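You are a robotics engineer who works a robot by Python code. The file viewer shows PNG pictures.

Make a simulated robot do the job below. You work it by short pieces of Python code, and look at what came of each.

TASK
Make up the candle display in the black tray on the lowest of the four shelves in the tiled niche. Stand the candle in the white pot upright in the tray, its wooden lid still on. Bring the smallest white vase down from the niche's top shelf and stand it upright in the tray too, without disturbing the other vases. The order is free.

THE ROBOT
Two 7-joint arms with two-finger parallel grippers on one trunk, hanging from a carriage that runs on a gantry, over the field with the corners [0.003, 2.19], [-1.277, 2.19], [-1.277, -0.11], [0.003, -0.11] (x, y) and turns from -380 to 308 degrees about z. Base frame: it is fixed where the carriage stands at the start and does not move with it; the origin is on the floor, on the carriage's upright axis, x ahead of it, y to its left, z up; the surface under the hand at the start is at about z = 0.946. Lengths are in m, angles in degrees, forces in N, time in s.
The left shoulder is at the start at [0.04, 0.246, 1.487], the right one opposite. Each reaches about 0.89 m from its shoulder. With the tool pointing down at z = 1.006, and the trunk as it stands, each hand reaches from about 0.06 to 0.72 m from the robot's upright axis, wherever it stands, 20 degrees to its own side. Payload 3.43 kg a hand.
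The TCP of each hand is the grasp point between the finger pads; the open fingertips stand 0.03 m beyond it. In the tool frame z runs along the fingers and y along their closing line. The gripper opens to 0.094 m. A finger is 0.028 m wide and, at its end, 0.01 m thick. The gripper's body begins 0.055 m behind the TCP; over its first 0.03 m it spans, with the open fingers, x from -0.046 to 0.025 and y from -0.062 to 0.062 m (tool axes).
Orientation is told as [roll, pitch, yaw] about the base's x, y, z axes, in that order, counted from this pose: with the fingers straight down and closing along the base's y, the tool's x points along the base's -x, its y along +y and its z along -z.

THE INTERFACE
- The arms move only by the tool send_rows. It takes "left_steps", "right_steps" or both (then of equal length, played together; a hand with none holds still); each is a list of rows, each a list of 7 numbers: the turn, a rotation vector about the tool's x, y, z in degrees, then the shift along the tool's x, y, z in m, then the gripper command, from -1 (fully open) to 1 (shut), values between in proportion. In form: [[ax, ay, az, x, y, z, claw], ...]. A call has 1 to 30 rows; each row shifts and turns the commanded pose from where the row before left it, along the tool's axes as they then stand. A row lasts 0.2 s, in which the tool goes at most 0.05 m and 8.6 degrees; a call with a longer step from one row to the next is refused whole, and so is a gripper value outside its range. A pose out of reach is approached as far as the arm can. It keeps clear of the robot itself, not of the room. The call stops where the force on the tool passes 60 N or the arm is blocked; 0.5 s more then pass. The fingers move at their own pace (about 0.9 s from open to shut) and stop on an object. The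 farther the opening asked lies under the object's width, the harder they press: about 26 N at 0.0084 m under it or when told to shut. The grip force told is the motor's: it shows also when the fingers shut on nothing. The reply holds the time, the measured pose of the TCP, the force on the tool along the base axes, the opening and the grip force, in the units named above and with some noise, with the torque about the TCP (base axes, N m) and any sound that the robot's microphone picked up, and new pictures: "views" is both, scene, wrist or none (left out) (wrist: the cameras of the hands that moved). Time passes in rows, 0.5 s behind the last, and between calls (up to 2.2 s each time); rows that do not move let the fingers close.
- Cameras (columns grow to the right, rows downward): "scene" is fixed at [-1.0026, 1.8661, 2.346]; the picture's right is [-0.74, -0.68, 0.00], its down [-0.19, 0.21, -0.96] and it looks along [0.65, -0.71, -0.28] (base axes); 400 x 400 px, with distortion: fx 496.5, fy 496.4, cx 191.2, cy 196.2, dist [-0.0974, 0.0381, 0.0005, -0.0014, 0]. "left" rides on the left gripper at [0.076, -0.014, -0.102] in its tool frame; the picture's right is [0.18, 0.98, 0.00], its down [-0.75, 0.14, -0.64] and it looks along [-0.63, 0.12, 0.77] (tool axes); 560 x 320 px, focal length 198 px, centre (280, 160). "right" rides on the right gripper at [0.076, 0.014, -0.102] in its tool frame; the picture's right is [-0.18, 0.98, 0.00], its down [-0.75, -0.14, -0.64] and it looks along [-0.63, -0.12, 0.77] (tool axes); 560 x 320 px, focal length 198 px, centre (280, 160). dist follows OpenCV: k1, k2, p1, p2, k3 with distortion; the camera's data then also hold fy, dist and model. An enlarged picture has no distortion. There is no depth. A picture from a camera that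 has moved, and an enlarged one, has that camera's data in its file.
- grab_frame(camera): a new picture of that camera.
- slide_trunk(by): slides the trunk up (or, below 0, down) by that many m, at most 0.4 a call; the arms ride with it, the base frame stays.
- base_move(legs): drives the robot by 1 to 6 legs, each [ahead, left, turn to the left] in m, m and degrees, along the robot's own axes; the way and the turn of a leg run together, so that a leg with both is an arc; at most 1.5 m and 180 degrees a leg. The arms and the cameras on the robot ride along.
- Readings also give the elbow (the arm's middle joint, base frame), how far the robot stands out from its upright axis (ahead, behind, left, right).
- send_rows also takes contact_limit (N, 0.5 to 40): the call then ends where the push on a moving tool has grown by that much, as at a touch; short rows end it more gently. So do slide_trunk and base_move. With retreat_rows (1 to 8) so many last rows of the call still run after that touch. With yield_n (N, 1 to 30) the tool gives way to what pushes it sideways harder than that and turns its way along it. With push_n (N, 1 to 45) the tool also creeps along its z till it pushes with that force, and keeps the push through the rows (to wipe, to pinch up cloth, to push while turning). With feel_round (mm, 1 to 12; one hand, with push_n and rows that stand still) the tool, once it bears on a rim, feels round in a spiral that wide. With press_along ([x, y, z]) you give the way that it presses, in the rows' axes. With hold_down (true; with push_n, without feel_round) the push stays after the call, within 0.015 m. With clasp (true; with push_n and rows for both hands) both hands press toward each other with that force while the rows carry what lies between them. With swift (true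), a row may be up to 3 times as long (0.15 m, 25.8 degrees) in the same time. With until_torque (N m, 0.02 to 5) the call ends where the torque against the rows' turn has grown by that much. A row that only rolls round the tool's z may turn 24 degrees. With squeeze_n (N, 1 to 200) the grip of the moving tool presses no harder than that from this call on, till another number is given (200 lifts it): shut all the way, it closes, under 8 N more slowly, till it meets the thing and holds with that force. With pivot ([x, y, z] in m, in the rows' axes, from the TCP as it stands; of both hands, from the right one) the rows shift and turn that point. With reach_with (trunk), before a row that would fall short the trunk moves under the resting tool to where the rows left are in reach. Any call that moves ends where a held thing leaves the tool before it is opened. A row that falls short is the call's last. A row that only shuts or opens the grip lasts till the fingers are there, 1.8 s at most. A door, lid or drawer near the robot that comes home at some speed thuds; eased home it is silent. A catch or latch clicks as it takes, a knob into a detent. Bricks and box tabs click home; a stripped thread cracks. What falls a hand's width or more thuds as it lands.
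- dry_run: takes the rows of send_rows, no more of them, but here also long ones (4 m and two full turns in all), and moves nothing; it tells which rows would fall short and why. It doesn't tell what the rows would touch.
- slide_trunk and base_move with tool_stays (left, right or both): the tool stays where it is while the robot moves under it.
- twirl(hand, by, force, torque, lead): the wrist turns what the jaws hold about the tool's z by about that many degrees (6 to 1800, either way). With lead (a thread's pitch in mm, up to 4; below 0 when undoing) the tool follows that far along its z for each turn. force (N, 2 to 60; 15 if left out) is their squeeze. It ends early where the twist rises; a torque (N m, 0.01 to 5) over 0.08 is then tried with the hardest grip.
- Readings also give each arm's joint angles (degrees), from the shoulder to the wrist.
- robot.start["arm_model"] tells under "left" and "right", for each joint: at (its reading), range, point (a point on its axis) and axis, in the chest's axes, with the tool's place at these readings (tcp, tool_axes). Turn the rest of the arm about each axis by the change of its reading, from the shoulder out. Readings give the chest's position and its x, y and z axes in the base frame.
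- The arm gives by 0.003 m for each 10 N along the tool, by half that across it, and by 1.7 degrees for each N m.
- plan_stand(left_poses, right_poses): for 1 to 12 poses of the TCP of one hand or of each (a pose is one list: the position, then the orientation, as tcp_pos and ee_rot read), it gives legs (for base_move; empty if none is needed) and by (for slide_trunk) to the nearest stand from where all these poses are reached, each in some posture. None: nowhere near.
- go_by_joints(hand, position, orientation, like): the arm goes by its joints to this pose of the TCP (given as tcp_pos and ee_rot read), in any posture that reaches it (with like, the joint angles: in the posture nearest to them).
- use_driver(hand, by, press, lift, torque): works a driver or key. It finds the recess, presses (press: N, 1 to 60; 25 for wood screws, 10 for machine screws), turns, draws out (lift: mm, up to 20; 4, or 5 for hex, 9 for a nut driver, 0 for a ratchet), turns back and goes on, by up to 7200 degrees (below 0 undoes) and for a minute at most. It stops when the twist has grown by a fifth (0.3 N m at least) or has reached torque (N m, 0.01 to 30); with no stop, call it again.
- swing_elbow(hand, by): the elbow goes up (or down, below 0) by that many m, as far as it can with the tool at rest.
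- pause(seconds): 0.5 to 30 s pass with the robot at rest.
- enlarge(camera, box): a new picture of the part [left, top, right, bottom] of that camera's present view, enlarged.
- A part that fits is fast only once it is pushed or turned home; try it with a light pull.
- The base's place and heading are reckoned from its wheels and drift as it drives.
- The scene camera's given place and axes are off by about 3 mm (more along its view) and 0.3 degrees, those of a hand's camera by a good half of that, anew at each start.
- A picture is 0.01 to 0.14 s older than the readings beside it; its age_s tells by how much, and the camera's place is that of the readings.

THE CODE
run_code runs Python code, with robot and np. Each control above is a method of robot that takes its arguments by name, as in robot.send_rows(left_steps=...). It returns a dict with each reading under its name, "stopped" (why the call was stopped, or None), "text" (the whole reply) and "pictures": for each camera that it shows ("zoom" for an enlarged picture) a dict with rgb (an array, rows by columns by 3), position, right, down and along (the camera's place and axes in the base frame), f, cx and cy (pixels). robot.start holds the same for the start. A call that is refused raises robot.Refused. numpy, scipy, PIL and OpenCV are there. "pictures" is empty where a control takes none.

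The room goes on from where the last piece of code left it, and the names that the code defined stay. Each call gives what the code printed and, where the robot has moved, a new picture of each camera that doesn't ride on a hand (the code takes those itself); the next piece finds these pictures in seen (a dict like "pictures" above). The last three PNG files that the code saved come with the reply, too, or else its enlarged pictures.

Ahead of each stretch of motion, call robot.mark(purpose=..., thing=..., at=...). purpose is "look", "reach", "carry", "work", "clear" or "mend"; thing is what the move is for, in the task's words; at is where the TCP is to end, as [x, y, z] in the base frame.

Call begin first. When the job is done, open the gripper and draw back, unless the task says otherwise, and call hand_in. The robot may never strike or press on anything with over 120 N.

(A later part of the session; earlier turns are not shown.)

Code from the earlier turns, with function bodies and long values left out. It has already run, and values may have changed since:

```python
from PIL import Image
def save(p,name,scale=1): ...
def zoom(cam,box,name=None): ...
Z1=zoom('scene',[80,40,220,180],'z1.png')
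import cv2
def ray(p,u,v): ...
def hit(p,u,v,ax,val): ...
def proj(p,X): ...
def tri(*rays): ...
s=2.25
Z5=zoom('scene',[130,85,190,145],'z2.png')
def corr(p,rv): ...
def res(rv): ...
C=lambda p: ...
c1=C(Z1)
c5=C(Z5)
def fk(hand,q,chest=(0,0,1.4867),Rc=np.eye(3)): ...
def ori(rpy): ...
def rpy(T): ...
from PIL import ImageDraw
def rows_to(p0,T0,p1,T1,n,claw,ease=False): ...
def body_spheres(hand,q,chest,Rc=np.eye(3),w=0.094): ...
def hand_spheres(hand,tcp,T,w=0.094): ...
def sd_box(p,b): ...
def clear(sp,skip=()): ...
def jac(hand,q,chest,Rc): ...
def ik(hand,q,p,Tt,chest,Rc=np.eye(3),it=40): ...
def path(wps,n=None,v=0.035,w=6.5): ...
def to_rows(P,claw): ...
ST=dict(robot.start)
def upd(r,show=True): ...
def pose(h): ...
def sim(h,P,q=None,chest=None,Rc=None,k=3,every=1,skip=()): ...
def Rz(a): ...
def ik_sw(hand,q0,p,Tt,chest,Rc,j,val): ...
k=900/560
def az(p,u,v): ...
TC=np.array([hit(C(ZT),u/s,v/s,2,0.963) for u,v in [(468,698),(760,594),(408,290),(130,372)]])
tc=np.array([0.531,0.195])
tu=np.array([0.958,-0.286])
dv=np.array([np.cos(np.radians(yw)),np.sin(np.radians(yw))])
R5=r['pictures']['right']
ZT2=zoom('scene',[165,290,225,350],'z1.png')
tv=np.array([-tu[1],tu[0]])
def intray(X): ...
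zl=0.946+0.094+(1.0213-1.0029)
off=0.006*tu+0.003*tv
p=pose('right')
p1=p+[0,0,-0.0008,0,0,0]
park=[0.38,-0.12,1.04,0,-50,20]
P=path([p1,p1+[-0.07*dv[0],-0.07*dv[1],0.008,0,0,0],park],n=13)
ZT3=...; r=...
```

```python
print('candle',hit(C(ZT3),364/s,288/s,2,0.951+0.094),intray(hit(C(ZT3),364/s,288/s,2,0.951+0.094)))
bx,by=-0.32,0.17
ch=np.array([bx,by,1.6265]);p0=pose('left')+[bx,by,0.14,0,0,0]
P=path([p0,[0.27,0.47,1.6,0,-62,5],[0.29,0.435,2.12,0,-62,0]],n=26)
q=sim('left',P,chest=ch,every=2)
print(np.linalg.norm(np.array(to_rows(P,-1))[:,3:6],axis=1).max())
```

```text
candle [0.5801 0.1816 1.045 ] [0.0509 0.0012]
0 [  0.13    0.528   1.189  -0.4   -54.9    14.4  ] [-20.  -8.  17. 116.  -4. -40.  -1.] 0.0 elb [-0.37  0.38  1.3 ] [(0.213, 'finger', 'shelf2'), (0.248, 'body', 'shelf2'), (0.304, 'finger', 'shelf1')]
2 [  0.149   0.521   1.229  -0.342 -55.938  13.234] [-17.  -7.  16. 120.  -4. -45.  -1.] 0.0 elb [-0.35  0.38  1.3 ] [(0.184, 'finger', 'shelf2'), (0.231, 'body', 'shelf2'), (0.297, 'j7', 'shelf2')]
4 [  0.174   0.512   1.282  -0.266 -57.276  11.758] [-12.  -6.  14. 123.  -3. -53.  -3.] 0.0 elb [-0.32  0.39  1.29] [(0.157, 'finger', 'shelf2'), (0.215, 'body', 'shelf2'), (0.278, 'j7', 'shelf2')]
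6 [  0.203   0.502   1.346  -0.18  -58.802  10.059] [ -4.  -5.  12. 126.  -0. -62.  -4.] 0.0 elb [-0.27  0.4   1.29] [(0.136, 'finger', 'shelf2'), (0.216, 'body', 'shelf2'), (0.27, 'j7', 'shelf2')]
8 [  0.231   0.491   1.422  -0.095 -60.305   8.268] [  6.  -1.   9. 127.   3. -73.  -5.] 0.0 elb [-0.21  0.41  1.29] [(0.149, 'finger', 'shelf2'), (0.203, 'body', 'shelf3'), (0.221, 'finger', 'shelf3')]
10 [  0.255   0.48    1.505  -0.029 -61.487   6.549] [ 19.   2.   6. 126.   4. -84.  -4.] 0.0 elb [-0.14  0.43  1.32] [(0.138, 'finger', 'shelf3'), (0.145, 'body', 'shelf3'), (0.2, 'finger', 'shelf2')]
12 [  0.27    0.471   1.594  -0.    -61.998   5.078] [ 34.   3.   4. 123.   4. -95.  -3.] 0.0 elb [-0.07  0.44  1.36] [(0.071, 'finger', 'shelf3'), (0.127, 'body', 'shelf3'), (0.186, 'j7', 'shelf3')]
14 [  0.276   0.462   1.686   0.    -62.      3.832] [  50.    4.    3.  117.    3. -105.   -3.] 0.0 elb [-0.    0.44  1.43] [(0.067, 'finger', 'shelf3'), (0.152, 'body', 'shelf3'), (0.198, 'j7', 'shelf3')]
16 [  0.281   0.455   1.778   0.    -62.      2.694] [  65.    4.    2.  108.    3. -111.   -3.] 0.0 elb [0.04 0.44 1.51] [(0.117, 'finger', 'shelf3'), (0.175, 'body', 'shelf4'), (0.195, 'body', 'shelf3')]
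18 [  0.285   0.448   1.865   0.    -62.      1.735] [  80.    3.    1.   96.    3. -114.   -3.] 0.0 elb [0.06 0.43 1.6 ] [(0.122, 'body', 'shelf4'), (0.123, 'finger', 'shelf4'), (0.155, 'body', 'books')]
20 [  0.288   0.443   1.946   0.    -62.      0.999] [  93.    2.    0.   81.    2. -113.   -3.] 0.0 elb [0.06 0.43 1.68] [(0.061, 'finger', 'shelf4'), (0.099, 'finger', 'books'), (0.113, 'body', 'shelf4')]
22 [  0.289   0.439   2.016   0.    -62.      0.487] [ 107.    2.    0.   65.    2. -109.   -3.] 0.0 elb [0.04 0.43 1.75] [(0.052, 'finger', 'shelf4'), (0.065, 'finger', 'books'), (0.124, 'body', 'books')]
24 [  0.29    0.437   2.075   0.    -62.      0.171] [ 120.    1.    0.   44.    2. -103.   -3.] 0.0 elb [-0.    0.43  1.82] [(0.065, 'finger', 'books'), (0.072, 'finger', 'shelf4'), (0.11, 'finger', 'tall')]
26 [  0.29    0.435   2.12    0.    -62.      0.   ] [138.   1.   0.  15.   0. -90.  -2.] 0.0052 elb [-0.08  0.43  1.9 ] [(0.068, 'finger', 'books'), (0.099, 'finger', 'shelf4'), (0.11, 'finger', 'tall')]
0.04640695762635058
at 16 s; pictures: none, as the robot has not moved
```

```python
robot.mark(purpose='reach',thing='the smallest white vase',at=[0.56,0.44,2.07])
r=upd(robot.base_move(legs=[[-0.32,0.17,0]]))
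if not r['stopped']:
    r=upd(robot.slide_trunk(by=0.14))
```

```text
clock: 19.1
left_tcp_pos: [0.1288, 0.5291, 1.049]
left_ee_rot: [-0.4, -54.9, 14.0]
left_contact_force: [0.4, 0.7, 0.1]
left_ft_torque: [-0.01, 0.01, -0.03]
left_gripper_width: 0.0938
left_grasp_force: 0.1
left_joint angles: [-19.8, -7.6, 17.2, 115.9, -4.4, -39.9, -0.5]
left_elbow: [-0.367, 0.3828, 1.1587]
right_tcp_pos: [0.0569, 0.0481, 1.0389]
right_ee_rot: [0.5, -50.3, 19.5]
right_contact_force: [-0.4, 0.0, -0.2]
right_ft_torque: [0.03, 0.01, 0.01]
right_gripper_width: 0.0941
right_grasp_force: 0.1
right_joint angles: [-19.8, 29.3, -33.7, 122.5, 12.3, -42.4, 14.9]
right_elbow: [-0.3643, -0.2215, 1.1909]
trunk travel left (down, up): [-0.64, 0.141]
robot x, y, heading: [-0.3211, 0.171, -0.3]
stands out: [0.495, 0.115, 0.422, 0.476]
chest position: [-0.3225, 0.1726, 1.487]
chest axes: [[1.0, -0.0055, -0.0002], [0.0055, 1.0, 0.0], [0.0002, 0.0, 1.0]]
clock: 21.3
left_tcp_pos: [0.1285, 0.5279, 1.1881]
left_ee_rot: [-0.4, -54.9, 14.0]
left_contact_force: [0.4, -0.6, 0.6]
left_ft_torque: [0.03, -0.01, 0.0]
left_gripper_width: 0.0938
left_grasp_force: 0.1
left_joint angles: [-19.8, -7.6, 17.3, 115.8, -4.4, -39.8, -0.6]
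left_elbow: [-0.3669, 0.3857, 1.3014]
right_tcp_pos: [0.0567, 0.0494, 1.1771]
right_ee_rot: [0.5, -50.3, 19.5]
right_contact_force: [-0.5, 0.2, -0.7]
right_ft_torque: [0.0, -0.01, 0.0]
right_gripper_width: 0.0941
right_grasp_force: 0.1
right_joint angles: [-19.8, 29.2, -33.8, 122.4, 12.4, -42.3, 14.8]
right_elbow: [-0.3635, -0.2222, 1.3314]
trunk travel left (down, up): [-0.78, 0.001]
robot x, y, heading: [-0.3215, 0.1713, -0.3]
stands out: [0.495, 0.115, 0.422, 0.476]
chest position: [-0.3228, 0.1721, 1.6271]
chest axes: [[1.0, -0.0055, 0.0], [0.0055, 1.0, 0.0], [0.0, 0.0, 1.0]]
at 21 s; pictures: scene
```

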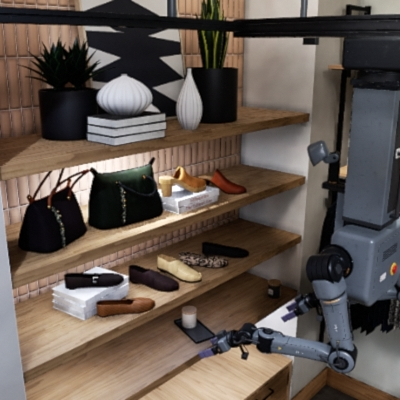

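```python
ZA=zoom('scene',[240,260,310,330],'z1.png')
ZB=zoom('scene',[165,295,235,365],'z2.png')
ZC=zoom('scene',[130,0,330,200],'z3.png')
p=pose('left');T=ori(p[3:])
for y in(0.057,-0.047):
    for x in (-0.014,0.014): print(proj(C(ZB),p[:3]+T@[x,y,0.03])*s)
P=path([pose('left'),[0.275,0.47,1.62,0,-64,5],[0.29,0.445,1.88,0,-66,2],[0.285,0.435,2.10,0,-63,0]],n=26)
q=sim('left',P,every=2)
print(robot.dry_run(left_steps=to_rows(P,-1))['text'],np.linalg.norm(np.array(to_rows(P,-1))[:,3:6],axis=1).max())
```

```text
(400, 400, 3) {'position': array([-1.0026,  1.8661,  2.346 ]), 'right': array([-0.7358, -0.6772,  0.    ]), 'down': array([-0.1888,  0.2051, -0.9604]), 'along': array([ 0.6503, -0.7067, -0.2787]), 'f': 2775.8, 'cx': -273.7, 'cy': -358.1, 'age_s': 0.084}
(400, 400, 3) {'position': array([-1.0026,  1.8661,  2.346 ]), 'right': array([-0.7358, -0.6772,  0.    ]), 'down': array([-0.1888,  0.2051, -0.9604]), 'along': array([ 0.6503, -0.7067, -0.2787]), 'f': 2772.4, 'cx': 149.6, 'cy': -554.0, 'age_s': 0.084}
(400, 400, 3) {'position': array([-1.0026,  1.8661,  2.346 ]), 'right': array([-0.7358, -0.6772,  0.    ]), 'down': array([-0.1888,  0.2051, -0.9604]), 'along': array([ 0.6503, -0.7067, -0.2787]), 'f': 969.9, 'cx': 121.7, 'cy': 392.4, 'age_s': 0.084}
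[425.2002 740.0698]
[469.587  817.5178]
[575.6501 577.7295]
[618.2397 651.8381]
0 [  0.128   0.528   1.188  -0.4   -54.9    14.   ] [-20.  -8.  17. 116.  -4. -40.  -1.] 0.0 elb [-0.37  0.38  1.3 ] [(0.215, 'finger', 'shelf2'), (0.25, 'body', 'shelf2'), (0.304, 'finger', 'shelf1')]
2 [  0.149   0.522   1.227  -0.34  -56.06   12.954] [-17.  -7.  16. 119.  -4. -45.  -1.] 0.0 elb [-0.35  0.38  1.3 ] [(0.185, 'finger', 'shelf2'), (0.232, 'body', 'shelf2'), (0.297, 'j7', 'shelf2')]
4 [  0.174   0.514   1.279  -0.265 -57.495  11.647] [-12.  -6.  15. 122.  -3. -52.  -2.] 0.0 elb [-0.32  0.39  1.29] [(0.157, 'finger', 'shelf2'), (0.215, 'body', 'shelf2'), (0.278, 'j7', 'shelf2')]
6 [  0.202   0.505   1.342  -0.183 -59.104  10.152] [ -5.  -5.  12. 125.  -1. -61.  -4.] 0.0 elb [-0.28  0.4   1.29] [(0.136, 'finger', 'shelf2'), (0.215, 'body', 'shelf2'), (0.269, 'j7', 'shelf2')]
8 [  0.23    0.495   1.416  -0.103 -60.755   8.565] [  5.  -1.   9. 127.   3. -71.  -4.] 0.0 elb [-0.22  0.41  1.29] [(0.146, 'finger', 'shelf2'), (0.208, 'body', 'shelf3'), (0.227, 'finger', 'shelf3')]
10 [  0.254   0.484   1.498  -0.038 -62.299   6.987] [ 18.   2.   6. 126.   4. -81.  -4.] 0.0 elb [-0.15  0.43  1.31] [(0.144, 'finger', 'shelf3'), (0.149, 'body', 'shelf3'), (0.194, 'finger', 'shelf2')]
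12 [  0.271   0.474   1.586  -0.003 -63.596   5.515] [ 32.   4.   4. 123.   4. -92.  -3.] 0.0 elb [-0.08  0.44  1.36] [(0.072, 'finger', 'shelf3'), (0.127, 'body', 'shelf3'), (0.186, 'j7', 'shelf3')]
14 [  0.28    0.464   1.676   0.    -64.619   4.233] [  46.    4.    3.  118.    4. -100.   -3.] 0.0 elb [-0.01  0.44  1.42] [(0.06, 'finger', 'shelf3'), (0.145, 'body', 'shelf3'), (0.191, 'j7', 'shelf3')]
16 [  0.287   0.454   1.767   0.    -65.499   3.169] [  61.    4.    1.  110.    3. -106.   -2.] 0.0 elb [0.03 0.44 1.49] [(0.105, 'finger', 'shelf3'), (0.181, 'body', 'shelf3'), (0.183, 'body', 'shelf4')]
18 [  0.29    0.447   1.854   0.    -65.969   2.266] [  76.    3.    0.   99.    3. -109.   -3.] 0.0 elb [0.05 0.44 1.57] [(0.127, 'body', 'shelf4'), (0.129, 'finger', 'shelf4'), (0.163, 'body', 'books')]
20 [  0.29    0.442   1.932   0.    -65.793   1.483] [  89.    3.   -0.   87.    3. -110.   -3.] 0.0 elb [0.06 0.43 1.65] [(0.065, 'finger', 'shelf4'), (0.106, 'finger', 'books'), (0.115, 'body', 'shelf4')]
22 [  0.289   0.438   2.001   0.    -64.98    0.845] [ 102.    2.   -0.   72.    2. -108.   -3.] 0.0 elb [0.04 0.43 1.73] [(0.052, 'finger', 'shelf4'), (0.068, 'finger', 'books'), (0.125, 'body', 'shelf4')]
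24 [  0.287   0.436   2.057   0.    -63.949   0.354] [ 114.    2.   -0.   55.    2. -105.   -3.] 0.0 elb [0.02 0.43 1.79] [(0.067, 'finger', 'shelf4'), (0.068, 'finger', 'books'), (0.114, 'finger', 'tall')]
26 [  0.285   0.435   2.1     0.    -63.      0.   ] [126.   1.   0.  35.   2. -99.  -3.] 0.0 elb [-0.03  0.43  1.85] [(0.07, 'finger', 'books'), (0.09, 'finger', 'shelf4'), (0.112, 'finger', 'tall')]
left hand would fall short: row 25, 26 (row 25: joint 3 at its end (1 is at the shoulder); short by 0.012 m and 0.0 degrees; another posture of the arm reaches the last pose; with reach_with the robot looks for a place from which the rows are in reach) 0.04608293471473264
at 21 s; pictures: scene, z1.png, z2.png, z3.png
```

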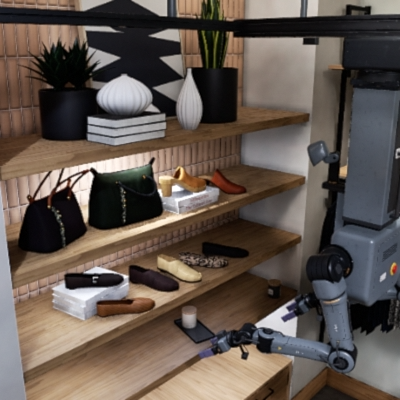

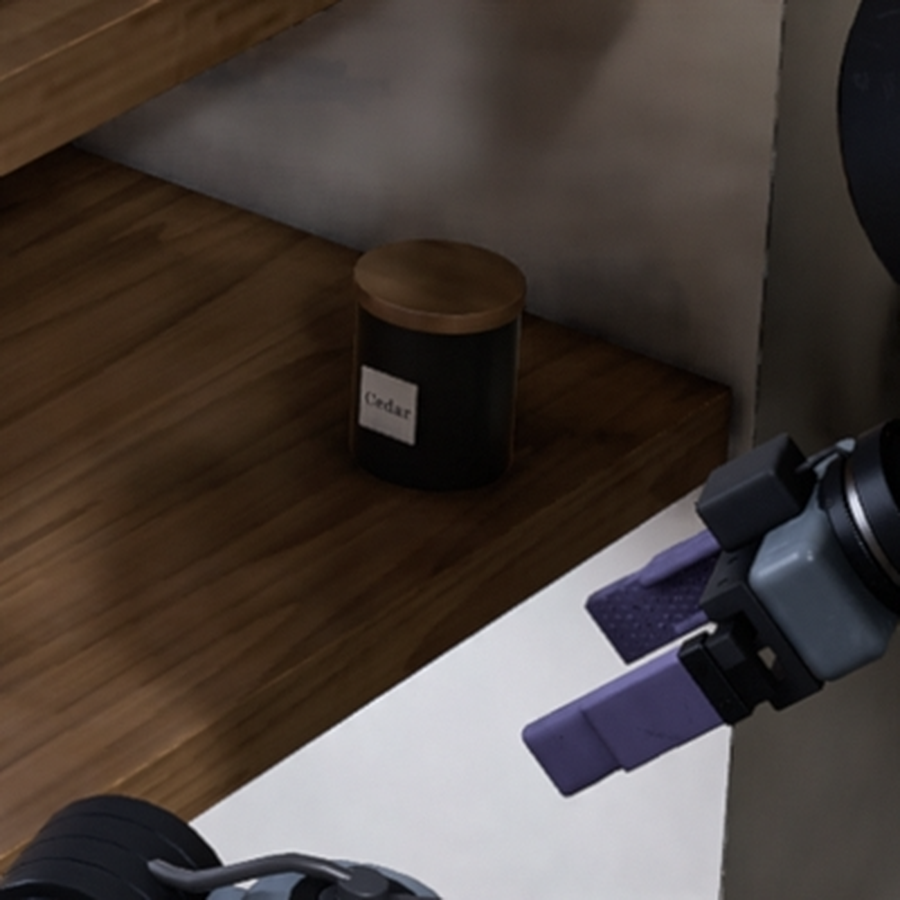

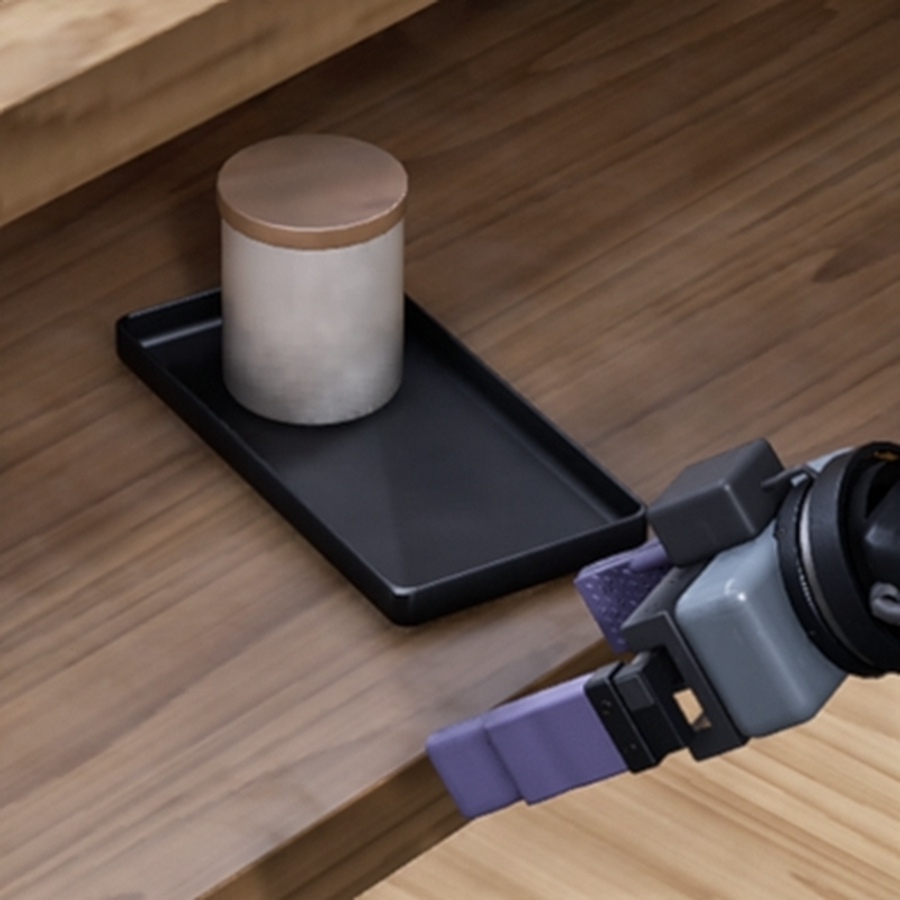

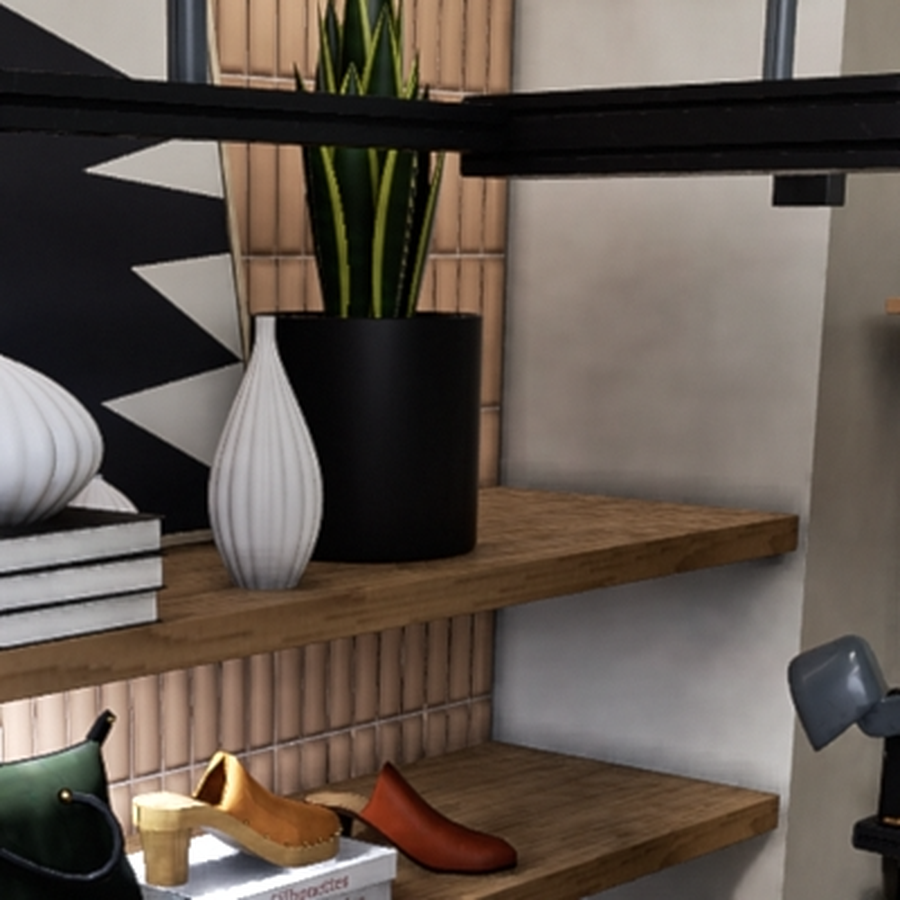

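```python
def dr(wps,n=26):
    P=path([pose('left')]+wps,n=n);t=robot.dry_run(left_steps=to_rows(P,-1))['text'];print(wps,'\n   ',t[:170]);return P
dr([[0.275,0.47,1.62,0,-75,5],[0.29,0.445,1.88,0,-80,2],[0.285,0.435,2.10,0,-63,0]])
dr([[0.275,0.47,1.62,0,-75,5],[0.29,0.445,1.88,0,-80,2],[0.285,0.435,2.10,0,-75,0]])
dr([[0.275,0.47,1.62,0,-64,5],[0.29,0.445,1.88,0,-66,2],[0.26,0.435,2.09,0,-63,0]])
dr([[0.275,0.47,1.62,0,-64,5],[0.29,0.445,1.88,0,-66,2],[0.285,0.435,2.12,0,-75,0]])
dr([[0.275,0.42,1.62,0,-64,0],[0.29,0.42,1.88,0,-66,0],[0.285,0.42,2.10,0,-63,0]])
dr([[0.275,0.42,1.62,0,-64,8],[0.29,0.42,1.88,0,-66,8],[0.285,0.435,2.10,0,-63,0]])
dr([[0.275,0.42,1.62,0,-64,-8],[0.29,0.42,1.88,0,-66,-8],[0.285,0.435,2.10,0,-63,0]])
dr([[0.275,0.42,1.5,0,-64,0],[0.60,0.42,1.54,0,-64,0]])
dr([[0.275,0.42,1.5,0,-64,0],[0.58,0.42,1.54,0,-64,0]])
dr([[0.275,0.42,1.5,0,-64,0],[0.56,0.42,1.54,0,-64,0]]);
```

```text
[[0.275, 0.47, 1.62, 0, -75, 5], [0.29, 0.445, 1.88, 0, -80, 2], [0.285, 0.435, 2.1, 0, -63, 0]] 
    every row is in reach
[[0.275, 0.47, 1.62, 0, -75, 5], [0.29, 0.445, 1.88, 0, -80, 2], [0.285, 0.435, 2.1, 0, -75, 0]] 
    every row is in reach
[[0.275, 0.47, 1.62, 0, -64, 5], [0.29, 0.445, 1.88, 0, -66, 2], [0.26, 0.435, 2.09, 0, -63, 0]] 
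    left hand would fall short: row 26 (row 26: joint 3 at its end (1 is at the shoulder); short by 0.011 m and 0.0 degrees; another posture of the arm reaches the last pose;
[[0.275, 0.47, 1.62, 0, -64, 5], [0.29, 0.445, 1.88, 0, -66, 2], [0.285, 0.435, 2.12, 0, -75, 0]] 
    every row is in reach
[[0.275, 0.42, 1.62, 0, -64, 0], [0.29, 0.42, 1.88, 0, -66, 0], [0.285, 0.42, 2.1, 0, -63, 0]] 
    left hand would fall short: row 25, 26 (row 25: joint 3 at its end (1 is at the shoulder); short by 0.012 m and 0.0 degrees; another posture of the arm reaches the last p
[[0.275, 0.42, 1.62, 0, -64, 8], [0.29, 0.42, 1.88, 0, -66, 8], [0.285, 0.435, 2.1, 0, -63, 0]] 
    every row is in reach
[[0.275, 0.42, 1.62, 0, -64, -8], [0.29, 0.42, 1.88, 0, -66, -8], [0.285, 0.435, 2.1, 0, -63, 0]] 
    left hand would fall short: row 25, 26 (row 25: joint 3 at its end (1 is at the shoulder); short by 0.011 m and 1.0 degrees; another posture of the arm reaches the last p
[[0.275, 0.42, 1.5, 0, -64, 0], [0.6, 0.42, 1.54, 0, -64, 0]] 
    left hand would fall short: row 26 (row 26: the arm is stretched; short by 0.009 m and 0.0 degrees; no clear posture reaches the last pose from here; with reach_with the 
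[[0.275, 0.42, 1.5, 0, -64, 0], [0.58, 0.42, 1.54, 0, -64, 0]] 
    every row is in reach
[[0.275, 0.42, 1.5, 0, -64, 0], [0.56, 0.42, 1.54, 0, -64, 0]] 
    every row is in reach
at 21 s; pictures: scene
```

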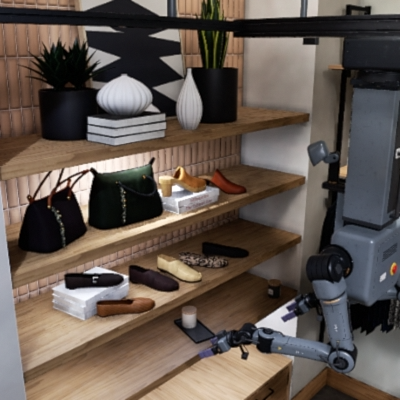

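```python
P=path([pose('left'),[0.275,0.455,1.62,0,-75,5],[0.295,0.44,1.88,0,-80,2],[0.285,0.435,2.10,0,-63,0]],n=26)
q=sim('left',P,every=4)
print(robot.dry_run(left_steps=to_rows(P,-1))['text'])
r=upd(robot.send_rows(left_steps=to_rows(P,-1),views='wrist'))
L3=r['pictures']['left']
def saver(p,name,sc): Image.fromarray(p['rgb']).resize((int(p['rgb'].shape[1]*sc),int(p['rgb'].shape[0]*sc)),Image.LANCZOS).save(name)
saver(L3,'l.png',2)
```

```text
0 [  0.128   0.528   1.188  -0.4   -54.9    14.   ] [-20.  -8.  17. 116.  -4. -40.  -1.] 0.0 elb [-0.37  0.38  1.3 ] [(0.215, 'finger', 'shelf2'), (0.25, 'body', 'shelf2'), (0.304, 'finger', 'shelf1')]
4 [  0.173   0.507   1.278  -0.265 -60.488  11.656] [-13.  -7.  14. 122.  -1. -47.  -4.] 0.0 elb [-0.33  0.38  1.29] [(0.158, 'finger', 'shelf2'), (0.219, 'body', 'shelf2'), (0.282, 'j7', 'shelf2')]
8 [  0.227   0.481   1.415  -0.103 -67.579   8.584] [  1.  -5.   7. 128.   7. -60. -10.] 0.0 elb [-0.24  0.39  1.29] [(0.147, 'finger', 'shelf2'), (0.219, 'body', 'shelf3'), (0.225, 'finger', 'shelf3')]
12 [  0.27    0.458   1.585  -0.003 -73.998   5.535] [ 26.   5.  -3. 126.  21. -78. -13.] 0.0 elb [-0.11  0.45  1.34] [(0.072, 'finger', 'shelf3'), (0.139, 'body', 'shelf3'), (0.196, 'j7', 'shelf3')]
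16 [  0.29    0.445   1.766   0.    -78.707   3.178] [ 55.   7.  -5. 116.  20. -92. -12.] 0.0 elb [0.01 0.45 1.46] [(0.104, 'finger', 'shelf3'), (0.168, 'body', 'shelf3'), (0.187, 'cam', 'shelf3')]
20 [  0.295   0.438   1.932   0.    -78.736   1.485] [ 82.   4.  -4.  95.  17. -98. -12.] 0.0 elb [0.06 0.44 1.61] [(0.057, 'finger', 'shelf4'), (0.099, 'finger', 'books'), (0.124, 'body', 'shelf4')]
24 [  0.289   0.435   2.057   0.    -68.082   0.354] [ 111.    2.   -3.   59.   14. -103.  -12.] 0.0002 elb [0.02 0.43 1.78] [(0.065, 'finger', 'shelf4'), (0.066, 'finger', 'books'), (0.112, 'finger', 'tall')]
26 [  0.285   0.435   2.1     0.    -63.     -0.   ] [127.   1.  -2.  34.  11. -98. -11.] 0.0 elb [-0.03  0.42  1.86] [(0.07, 'finger', 'books'), (0.09, 'finger', 'shelf4'), (0.112, 'finger', 'tall')]
every row is in reach
clock: 28.2
left_tcp_pos: [0.2854, 0.439, 2.1004]
left_ee_rot: [0.0, -63.2, 0.1]
left_contact_force: [-0.2, 0.0, 0.6]
left_ft_torque: [0.02, 0.0, -0.02]
left_gripper_width: 0.0938
left_grasp_force: 0.0
left_joint angles: [128.0, 2.8, 3.3, 32.4, -16.8, -97.5, 12.9]
left_elbow: [-0.0319, 0.4347, 1.8584]
right_tcp_pos: [0.0568, 0.049, 1.1776]
right_ee_rot: [0.5, -50.3, 19.5]
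right_contact_force: [0.3, 0.1, -0.6]
right_ft_torque: [0.02, 0.0, 0.01]
right_gripper_width: 0.0941
right_grasp_force: 0.2
right_joint angles: [-19.8, 29.3, -33.7, 122.5, 12.3, -42.3, 14.9]
right_elbow: [-0.3644, -0.2256, 1.334]
left joints allow a turn about the tool's z of: [200.0, -200.0]
trunk travel left (down, up): [-0.78, 0.001]
robot x, y, heading: [-0.3215, 0.1713, -0.3]
stands out: [0.64, 0.113, 0.331, 0.476]
chest position: [-0.3228, 0.1721, 1.6274]
chest axes: [[1.0, -0.0055, 0.0], [0.0055, 1.0, 0.0], [0.0, 0.0, 1.0]]
at 28 s; pictures: scene, l.png
```

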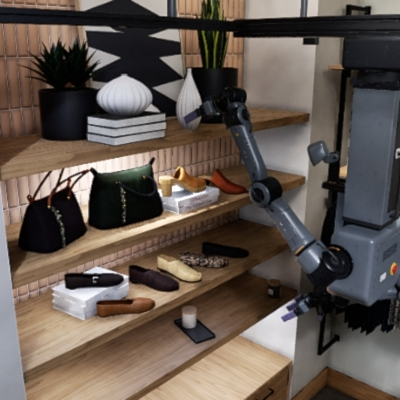

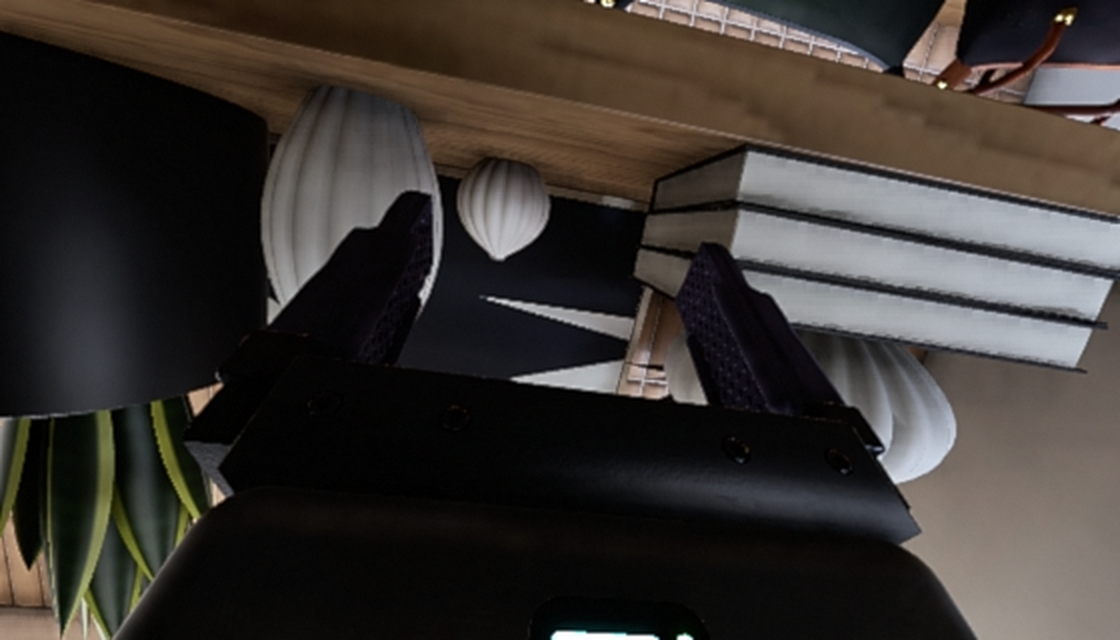

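```python
LZ=zoom('left',[200,72,305,132],'z1.png')
LZb=zoom('left',[120,30,400,190],'z2.png')
ZH=zoom('scene',[170,70,260,160],'z3.png')
print(tri(ray(C(Z5),322/s,285/s),ray(L3,498/2,260/2)))
```

```text
(320, 560, 3) {'position': array([0.1599, 0.4249, 2.0806]), 'right': array([-0.0835,  0.9827, -0.1649]), 'down': array([-0.2323,  0.1418,  0.9623]), 'along': array([0.9691, 0.1187, 0.2165]), 'f': 1057.5, 'cx': 426.7, 'cy': 469.3, 'age_s': 0.105}
(320, 560, 3) {'position': array([0.1599, 0.4249, 2.0806]), 'right': array([-0.0835,  0.9827, -0.1649]), 'down': array([-0.2323,  0.1418,  0.9623]), 'along': array([0.9691, 0.1187, 0.2165]), 'f': 396.6, 'cx': 320.0, 'cy': 260.0, 'age_s': 0.105}
(400, 400, 3) {'position': array([-1.0026,  1.8661,  2.346 ]), 'right': array([-0.7358, -0.6772,  0.    ]), 'down': array([-0.1888,  0.2051, -0.9604]), 'along': array([ 0.6503, -0.7067, -0.2787]), 'f': 2179.1, 'cx': 94.2, 'cy': 558.9, 'age_s': 0.106}
(array([0.6003, 0.4006, 2.1222]), [np.float64(0.0002261736301764499), np.float64(0.00022617363017790983)])
at 28 s; pictures: z1.png, z2.png, z3.png
```

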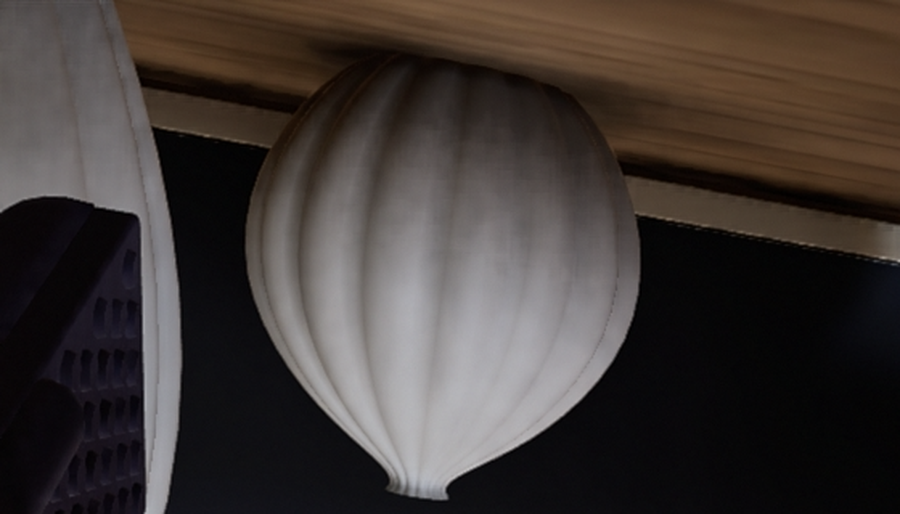

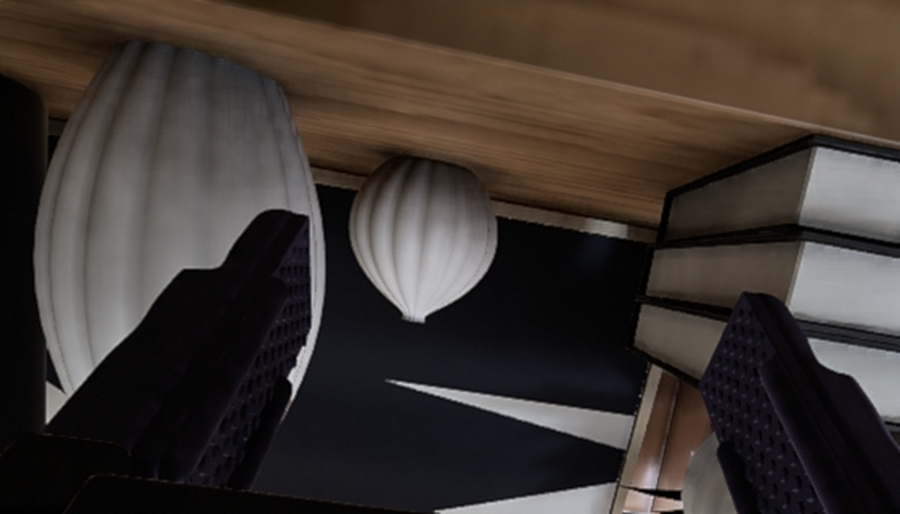

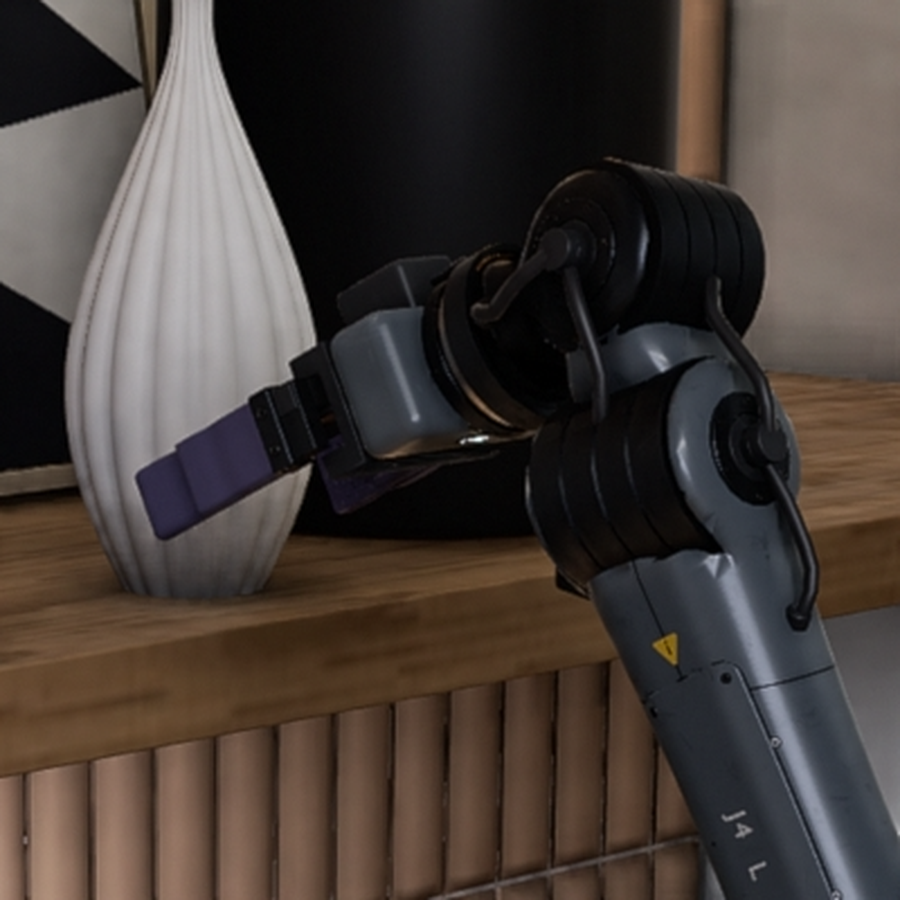

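```python
V=np.array([0.6003,0.4006])
def rect(p,V,z0,half=0.06,hlo=-0.01,hhi=0.115,res=0.000125):
    o=p['position'];a=(V-o[:2])/np.linalg.norm(V-o[:2]);n=np.array([a[1],-a[0]])
    us=np.arange(-half,half,res);hs=np.arange(hhi,hlo,-res)
    U,H=np.meshgrid(us,hs);X=np.stack([V[0]+U*n[0],V[1]+U*n[1],z0+H],-1)-o
    zz=X@p['along'];mx=(p['cx']+p['f']*(X@p['right'])/zz-0.5).astype('f');my=(p['cy']+p['f']*(X@p['down'])/zz-0.5).astype('f')
    return cv2.remap(p['rgb'],mx,my,cv2.INTER_CUBIC),us,hs
def grid(img,us,hs,name,gam=0.65):
    im=Image.fromarray((255*(img/255.)**gam).astype('uint8'));d=ImageDraw.Draw(im);res=us[1]-us[0]
    for u in np.arange(-0.2,0.2,0.01):
        x=(u-us[0])/res
        d.text((x,2),str(round(u*1000)),fill='yellow')
        for h in np.arange(-0.05,0.3,0.01):
            y=(hs[0]-h)/res;d.ellipse([x-1,y-1,x+1,y+1],fill='red')
    for h in np.arange(-0.05,0.3,0.01): d.text((2,(hs[0]-h)/res),str(round(h*1000)),fill='yellow')
    im.save(name)
ps=[robot.enlarge(camera='left',box=[200,72,305,134])['pictures']['zoom'] for _ in range(5)]
LZ=dict(ps[0]);LZ['rgb']=np.mean([p['rgb'] for p in ps],0).astype('uint8');print([p['position'] for p in ps])
img,us,hs=rect(LZ,V,2.017);grid(img,us,hs,'z1.png')
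g=img.astype(float).mean(2)
for h in np.arange(0.03,0.107,0.002):
    i=np.abs(hs-h).argmin();row=g[i];m=np.where((row>32)&(np.abs(us)<0.055))[0]
    if len(m): print(round(h,3),us[m[0]].round(4),us[m[-1]].round(4),(us[m[-1]]-us[m[0]]).round(4))
img,us,hs=rect(LZb,np.array([0.469,0.302]),2.017,half=0.09,hhi=0.16,res=0.0002);grid(img,us,hs,'z2.png')
print('books',[hit(LZb,u/k,v/k,2,2.017) for u,v in[(812,134),(667,192)]],tri(ray(c1,552/s,626/s),ray(LZb,812/k,135/k)),tri(ray(c5,556/s,662/s),ray(LZb,793/k,226/k)))
print('edge',[hit(LZb,u/k,v/k,2,2.017) for u,v in[(215,0),(560,72),(890,141)]])
```

```text
[array([0.1599, 0.4249, 2.0806]), array([0.1599, 0.4249, 2.0806]), array([0.1599, 0.4249, 2.0806]), array([0.1599, 0.4249, 2.0806]), array([0.1599, 0.4249, 2.0806])]
0.03 -0.0439 0.0465 0.0904
0.032 -0.0446 0.047 0.0916
0.034 -0.0454 0.048 0.0934
0.036 -0.0457 0.0484 0.0941
0.038 -0.0461 0.0488 0.0949
0.04 -0.0466 0.0491 0.0958
0.042 -0.0467 0.0494 0.0961
0.044 -0.047 0.0494 0.0964
0.046 -0.047 0.0496 0.0966
0.048 -0.047 0.0498 0.0968
0.05 -0.0469 0.0495 0.0964
0.052 -0.0467 0.0494 0.0961
0.054 -0.0465 0.0491 0.0956
0.056 -0.0461 0.0486 0.0948
0.058 -0.0456 0.0483 0.0939
0.06 -0.0449 0.0475 0.0924
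0.062 -0.0441 0.0469 0.091
0.064 -0.0435 0.0461 0.0896
0.066 -0.0425 0.0451 0.0876
0.068 -0.0414 0.044 0.0854
0.07 -0.0402 0.043 0.0833
0.072 -0.039 0.0415 0.0805
0.074 -0.0376 0.0401 0.0778
0.076 -0.036 0.0386 0.0746
0.078 -0.0344 0.0369 0.0713
0.08 -0.0326 0.0351 0.0678
0.082 -0.0307 0.0333 0.064
0.084 -0.0287 0.0311 0.0599
0.086 -0.0265 0.0289 0.0554
0.088 -0.0242 0.0265 0.0508
0.09 -0.0217 0.024 0.0458
0.092 -0.019 0.0213 0.0403
0.094 -0.0162 0.0184 0.0346
0.096 -0.0132 0.0154 0.0286
0.098 -0.0104 0.0125 0.0229
0.1 -0.0079 0.01 0.0179
0.102 -0.0064 0.0084 0.0148
0.104 -0.0069 0.0086 0.0155
0.106 0.0025 0.0029 0.0004
books [array([0.3873, 0.5381, 2.017 ]), array([0.5599, 0.5428, 2.017 ])] (array([0.3768, 0.533 , 2.0202]), [np.float64(1.506355146630966e-05), np.float64(1.5063551466777514e-05)]) (array([0.3705, 0.5311, 2.0506]), [np.float64(0.0005230272251015541), np.float64(0.0005230272251012528)])
edge [array([0.379 , 0.3427, 2.017 ]), array([0.3781, 0.4474, 2.017 ]), array([0.3773, 0.5604, 2.017 ])]
at 28 s; pictures: z1.png, z2.png
```

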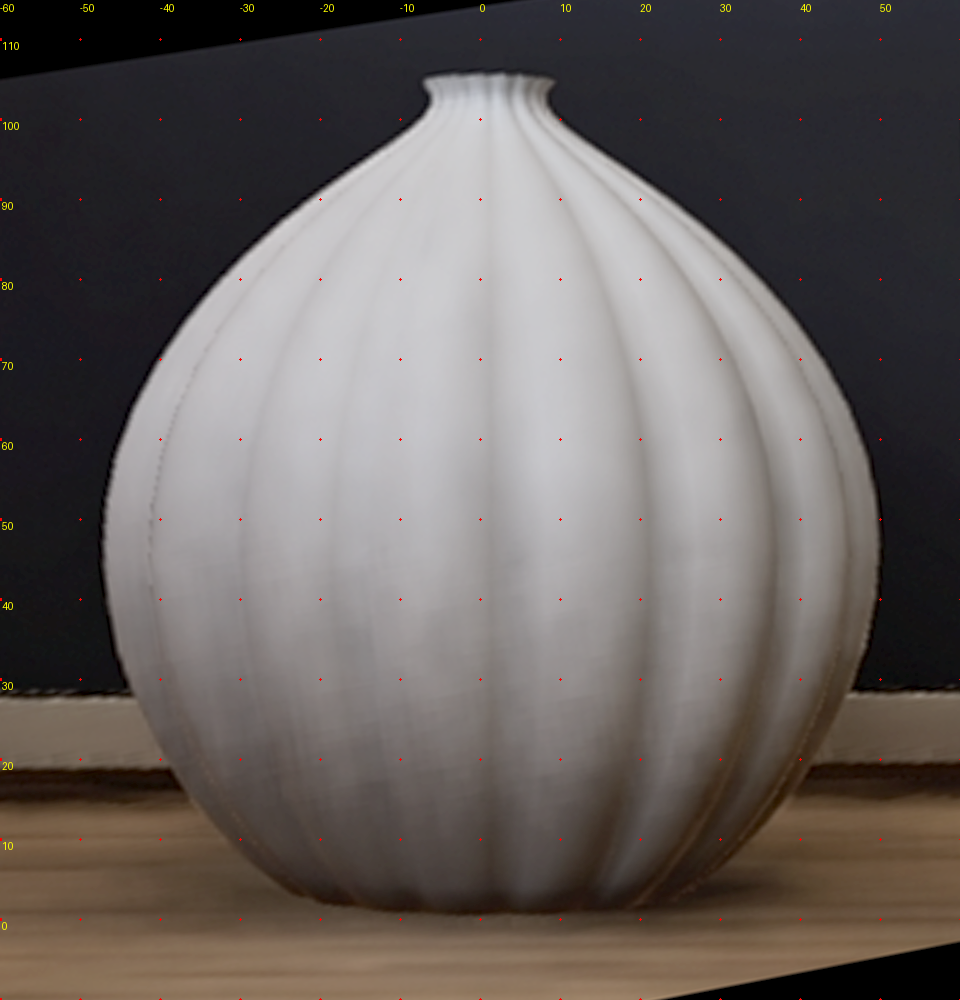

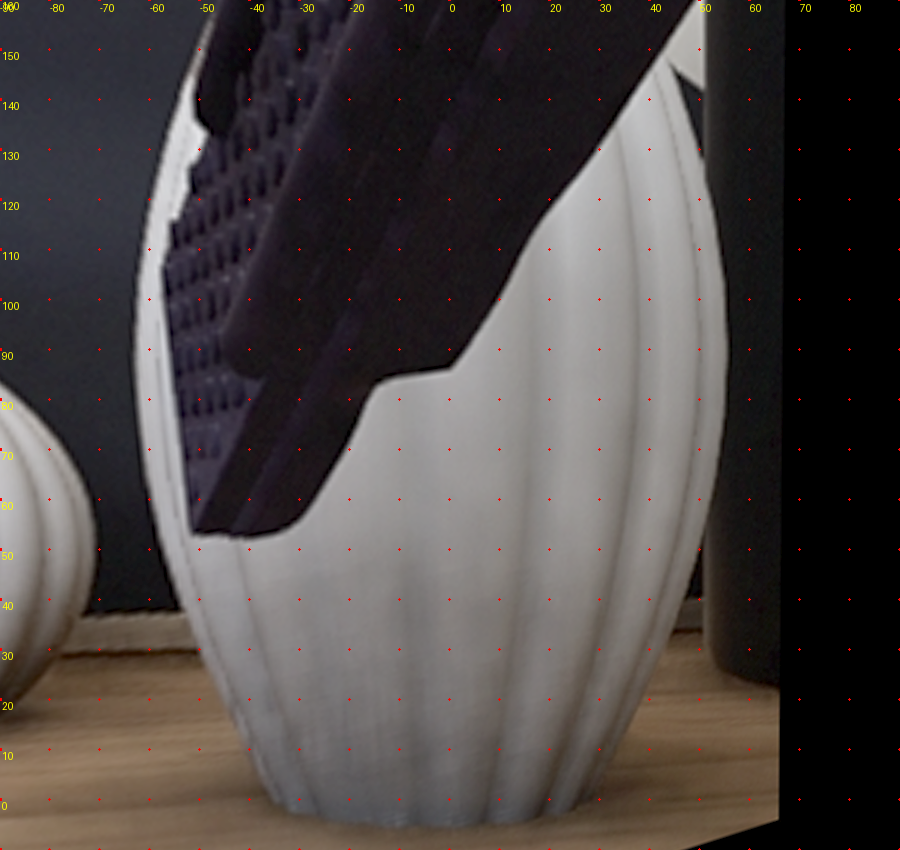

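```python
ps=[robot.enlarge(camera='scene',box=[135,92,175,132])['pictures']['zoom'] for _ in range(5)]
ZV=dict(ps[0]);ZV['rgb']=np.mean([p['rgb'] for p in ps],0).astype('uint8')
img,us,hs=rect(C(ZV),V,2.017)
img0,_,_=rect(LZ,V,2.017);g0=img0.astype(float).mean(2)
g=img.astype(float).mean(2)
for h in np.arange(0.07,0.107,0.002):
    i=np.abs(hs-h).argmin();m=np.where((g[i]>55)&(us>-0.005))[0];m0=np.where((g0[i]>55))[0]
    if len(m) and len(m0): print(round(h,3),us[m[-1]].round(4),us[m0[-1]].round(4),us[m0[0]].round(4))
e=cv2.Canny(((g0>55)*255).astype('uint8'),50,100)>0;img=img.copy();img[e]=(0,255,0)
grid(img,us,hs,'z1.png')
```

```text
0.07 0.0373 0.0428 -0.0401
0.072 0.0359 0.0413 -0.0387
0.074 0.0346 0.0399 -0.0375
0.076 0.033 0.0385 -0.0359
0.078 0.0314 0.0368 -0.0342
0.08 0.0296 0.035 -0.0325
0.082 0.0278 0.033 -0.0306
0.084 0.0258 0.031 -0.0285
0.086 0.0235 0.0288 -0.0264
0.088 0.021 0.0263 -0.024
0.09 0.0185 0.0238 -0.0215
0.092 0.0156 0.021 -0.0187
0.094 0.0128 0.0181 -0.016
0.096 0.0098 0.0153 -0.0131
0.098 0.007 0.0123 -0.0101
0.1 0.0046 0.0098 -0.0077
0.102 0.0033 0.0081 -0.0062
0.104 0.0039 0.0083 -0.0067
at 28 s; pictures: z1.png
```

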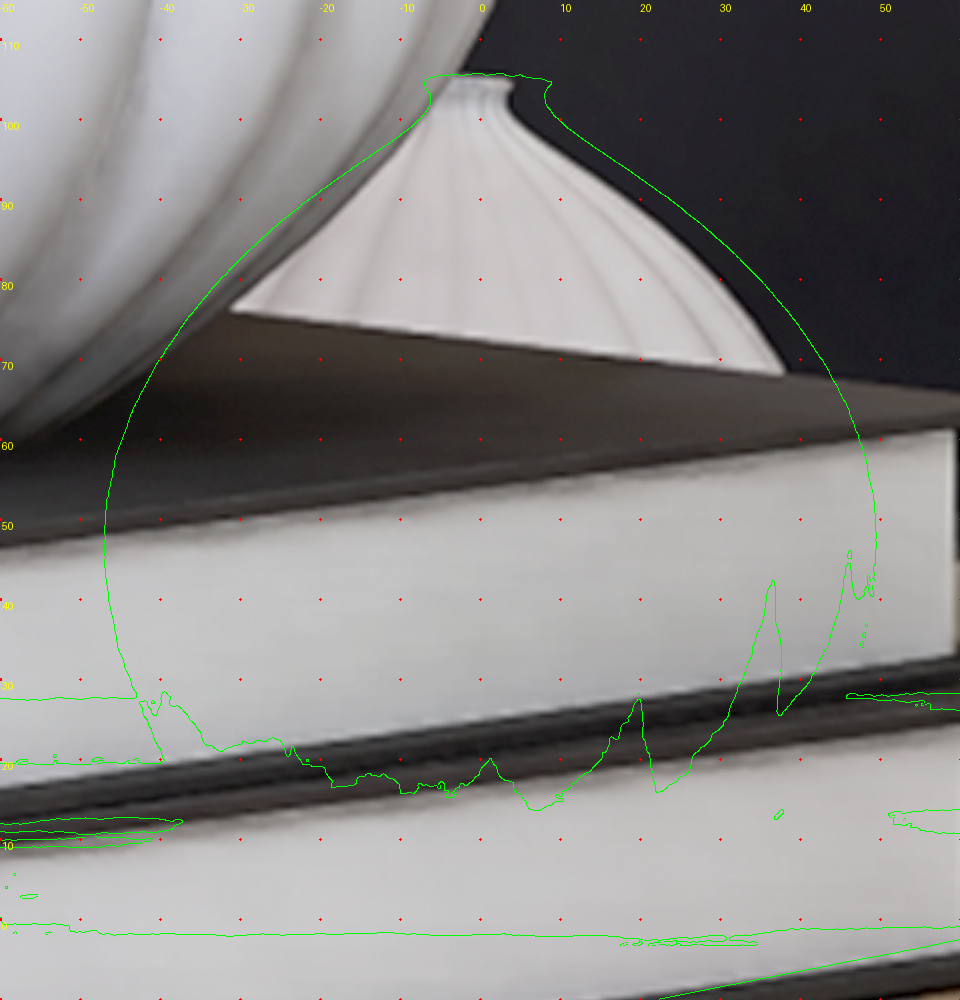

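```python
p=pose('left');T=ori(p[3:])
def tool_hit(pic,u,v,ax,val,p=None):
    p=pose('left') if p is None else p;T=ori(p[3:])
    o,d=ray(pic,u,v);o=T.T@(o-p[:3]);d=T.T@d;return o+d*(val-o[ax])/d[ax]
print('rail',[tool_hit(L3,u/2,v/2,0,0.025) for u,v in[(300,355),(830,420),(220,467),(920,532)]])
print('housing',[tool_hit(L3,u/2,v/2,0,0.022) for u,v in[(225,500),(115,640),(915,560),(980,640)]])
ZD=zoom('scene',[185,75,315,205])
im=Image.fromarray((255*(ZD['rgb']/255.)**0.7).astype('uint8')).resize((1200,1200),Image.LANCZOS);d=ImageDraw.Draw(im)
q=ST['left_joint angles'];Rc=Rz(-0.2);chest=np.array(ST['chest position'])
for yy in(0.3,-0.2):
    P_,A_,tcp_,T_=fk('left',q,chest,Rz(yy));print(tcp_,rpy(T_),P_[3])
cz=C(ZD)
for nm,c,r_ in body_spheres('left',q,chest,Rz(0)):
    u=proj(cz,c)*3;rp=max(2,r_*cz['f']*3/((c-cz['position'])@cz['along']))
    d.ellipse([u[0]-rp,u[1]-rp,u[0]+rp,u[1]+rp],outline='yellow')
im.save('z1.png')
img,us,hs=rect(C(Z1),np.array([0.469,0.302]),2.017,half=0.09,hhi=0.28,res=0.0003);grid(img,us,hs,'z2.png')
```

```text
rail [array([ 0.025 , -0.0449, -0.0603]), array([ 0.025 ,  0.0444, -0.0601]), array([ 0.025 , -0.0449, -0.0787]), array([ 0.025 ,  0.0478, -0.0789])]
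housing [array([ 0.022 , -0.0439, -0.0811]), array([ 0.022 , -0.0454, -0.0941]), array([ 0.022 ,  0.0475, -0.0815]), array([ 0.022 ,  0.0498, -0.0905])]
(400, 400, 3) {'position': array([-1.0026,  1.8661,  2.346 ]), 'right': array([-0.7358, -0.6772,  0.    ]), 'down': array([-0.1888,  0.2051, -0.9604]), 'along': array([ 0.6503, -0.7067, -0.2787]), 'f': 1507.7, 'cx': 18.8, 'cy': 373.0, 'age_s': 0.106}
[0.2818 0.4436 2.1022] [  0.0178 -63.211    0.6935] [-0.0369  0.4381  1.8603]
[0.2841 0.4383 2.1022] [  0.0178 -63.211    0.1935] [-0.0346  0.4356  1.8603]
at 28 s; pictures: z1.png, z2.png
```

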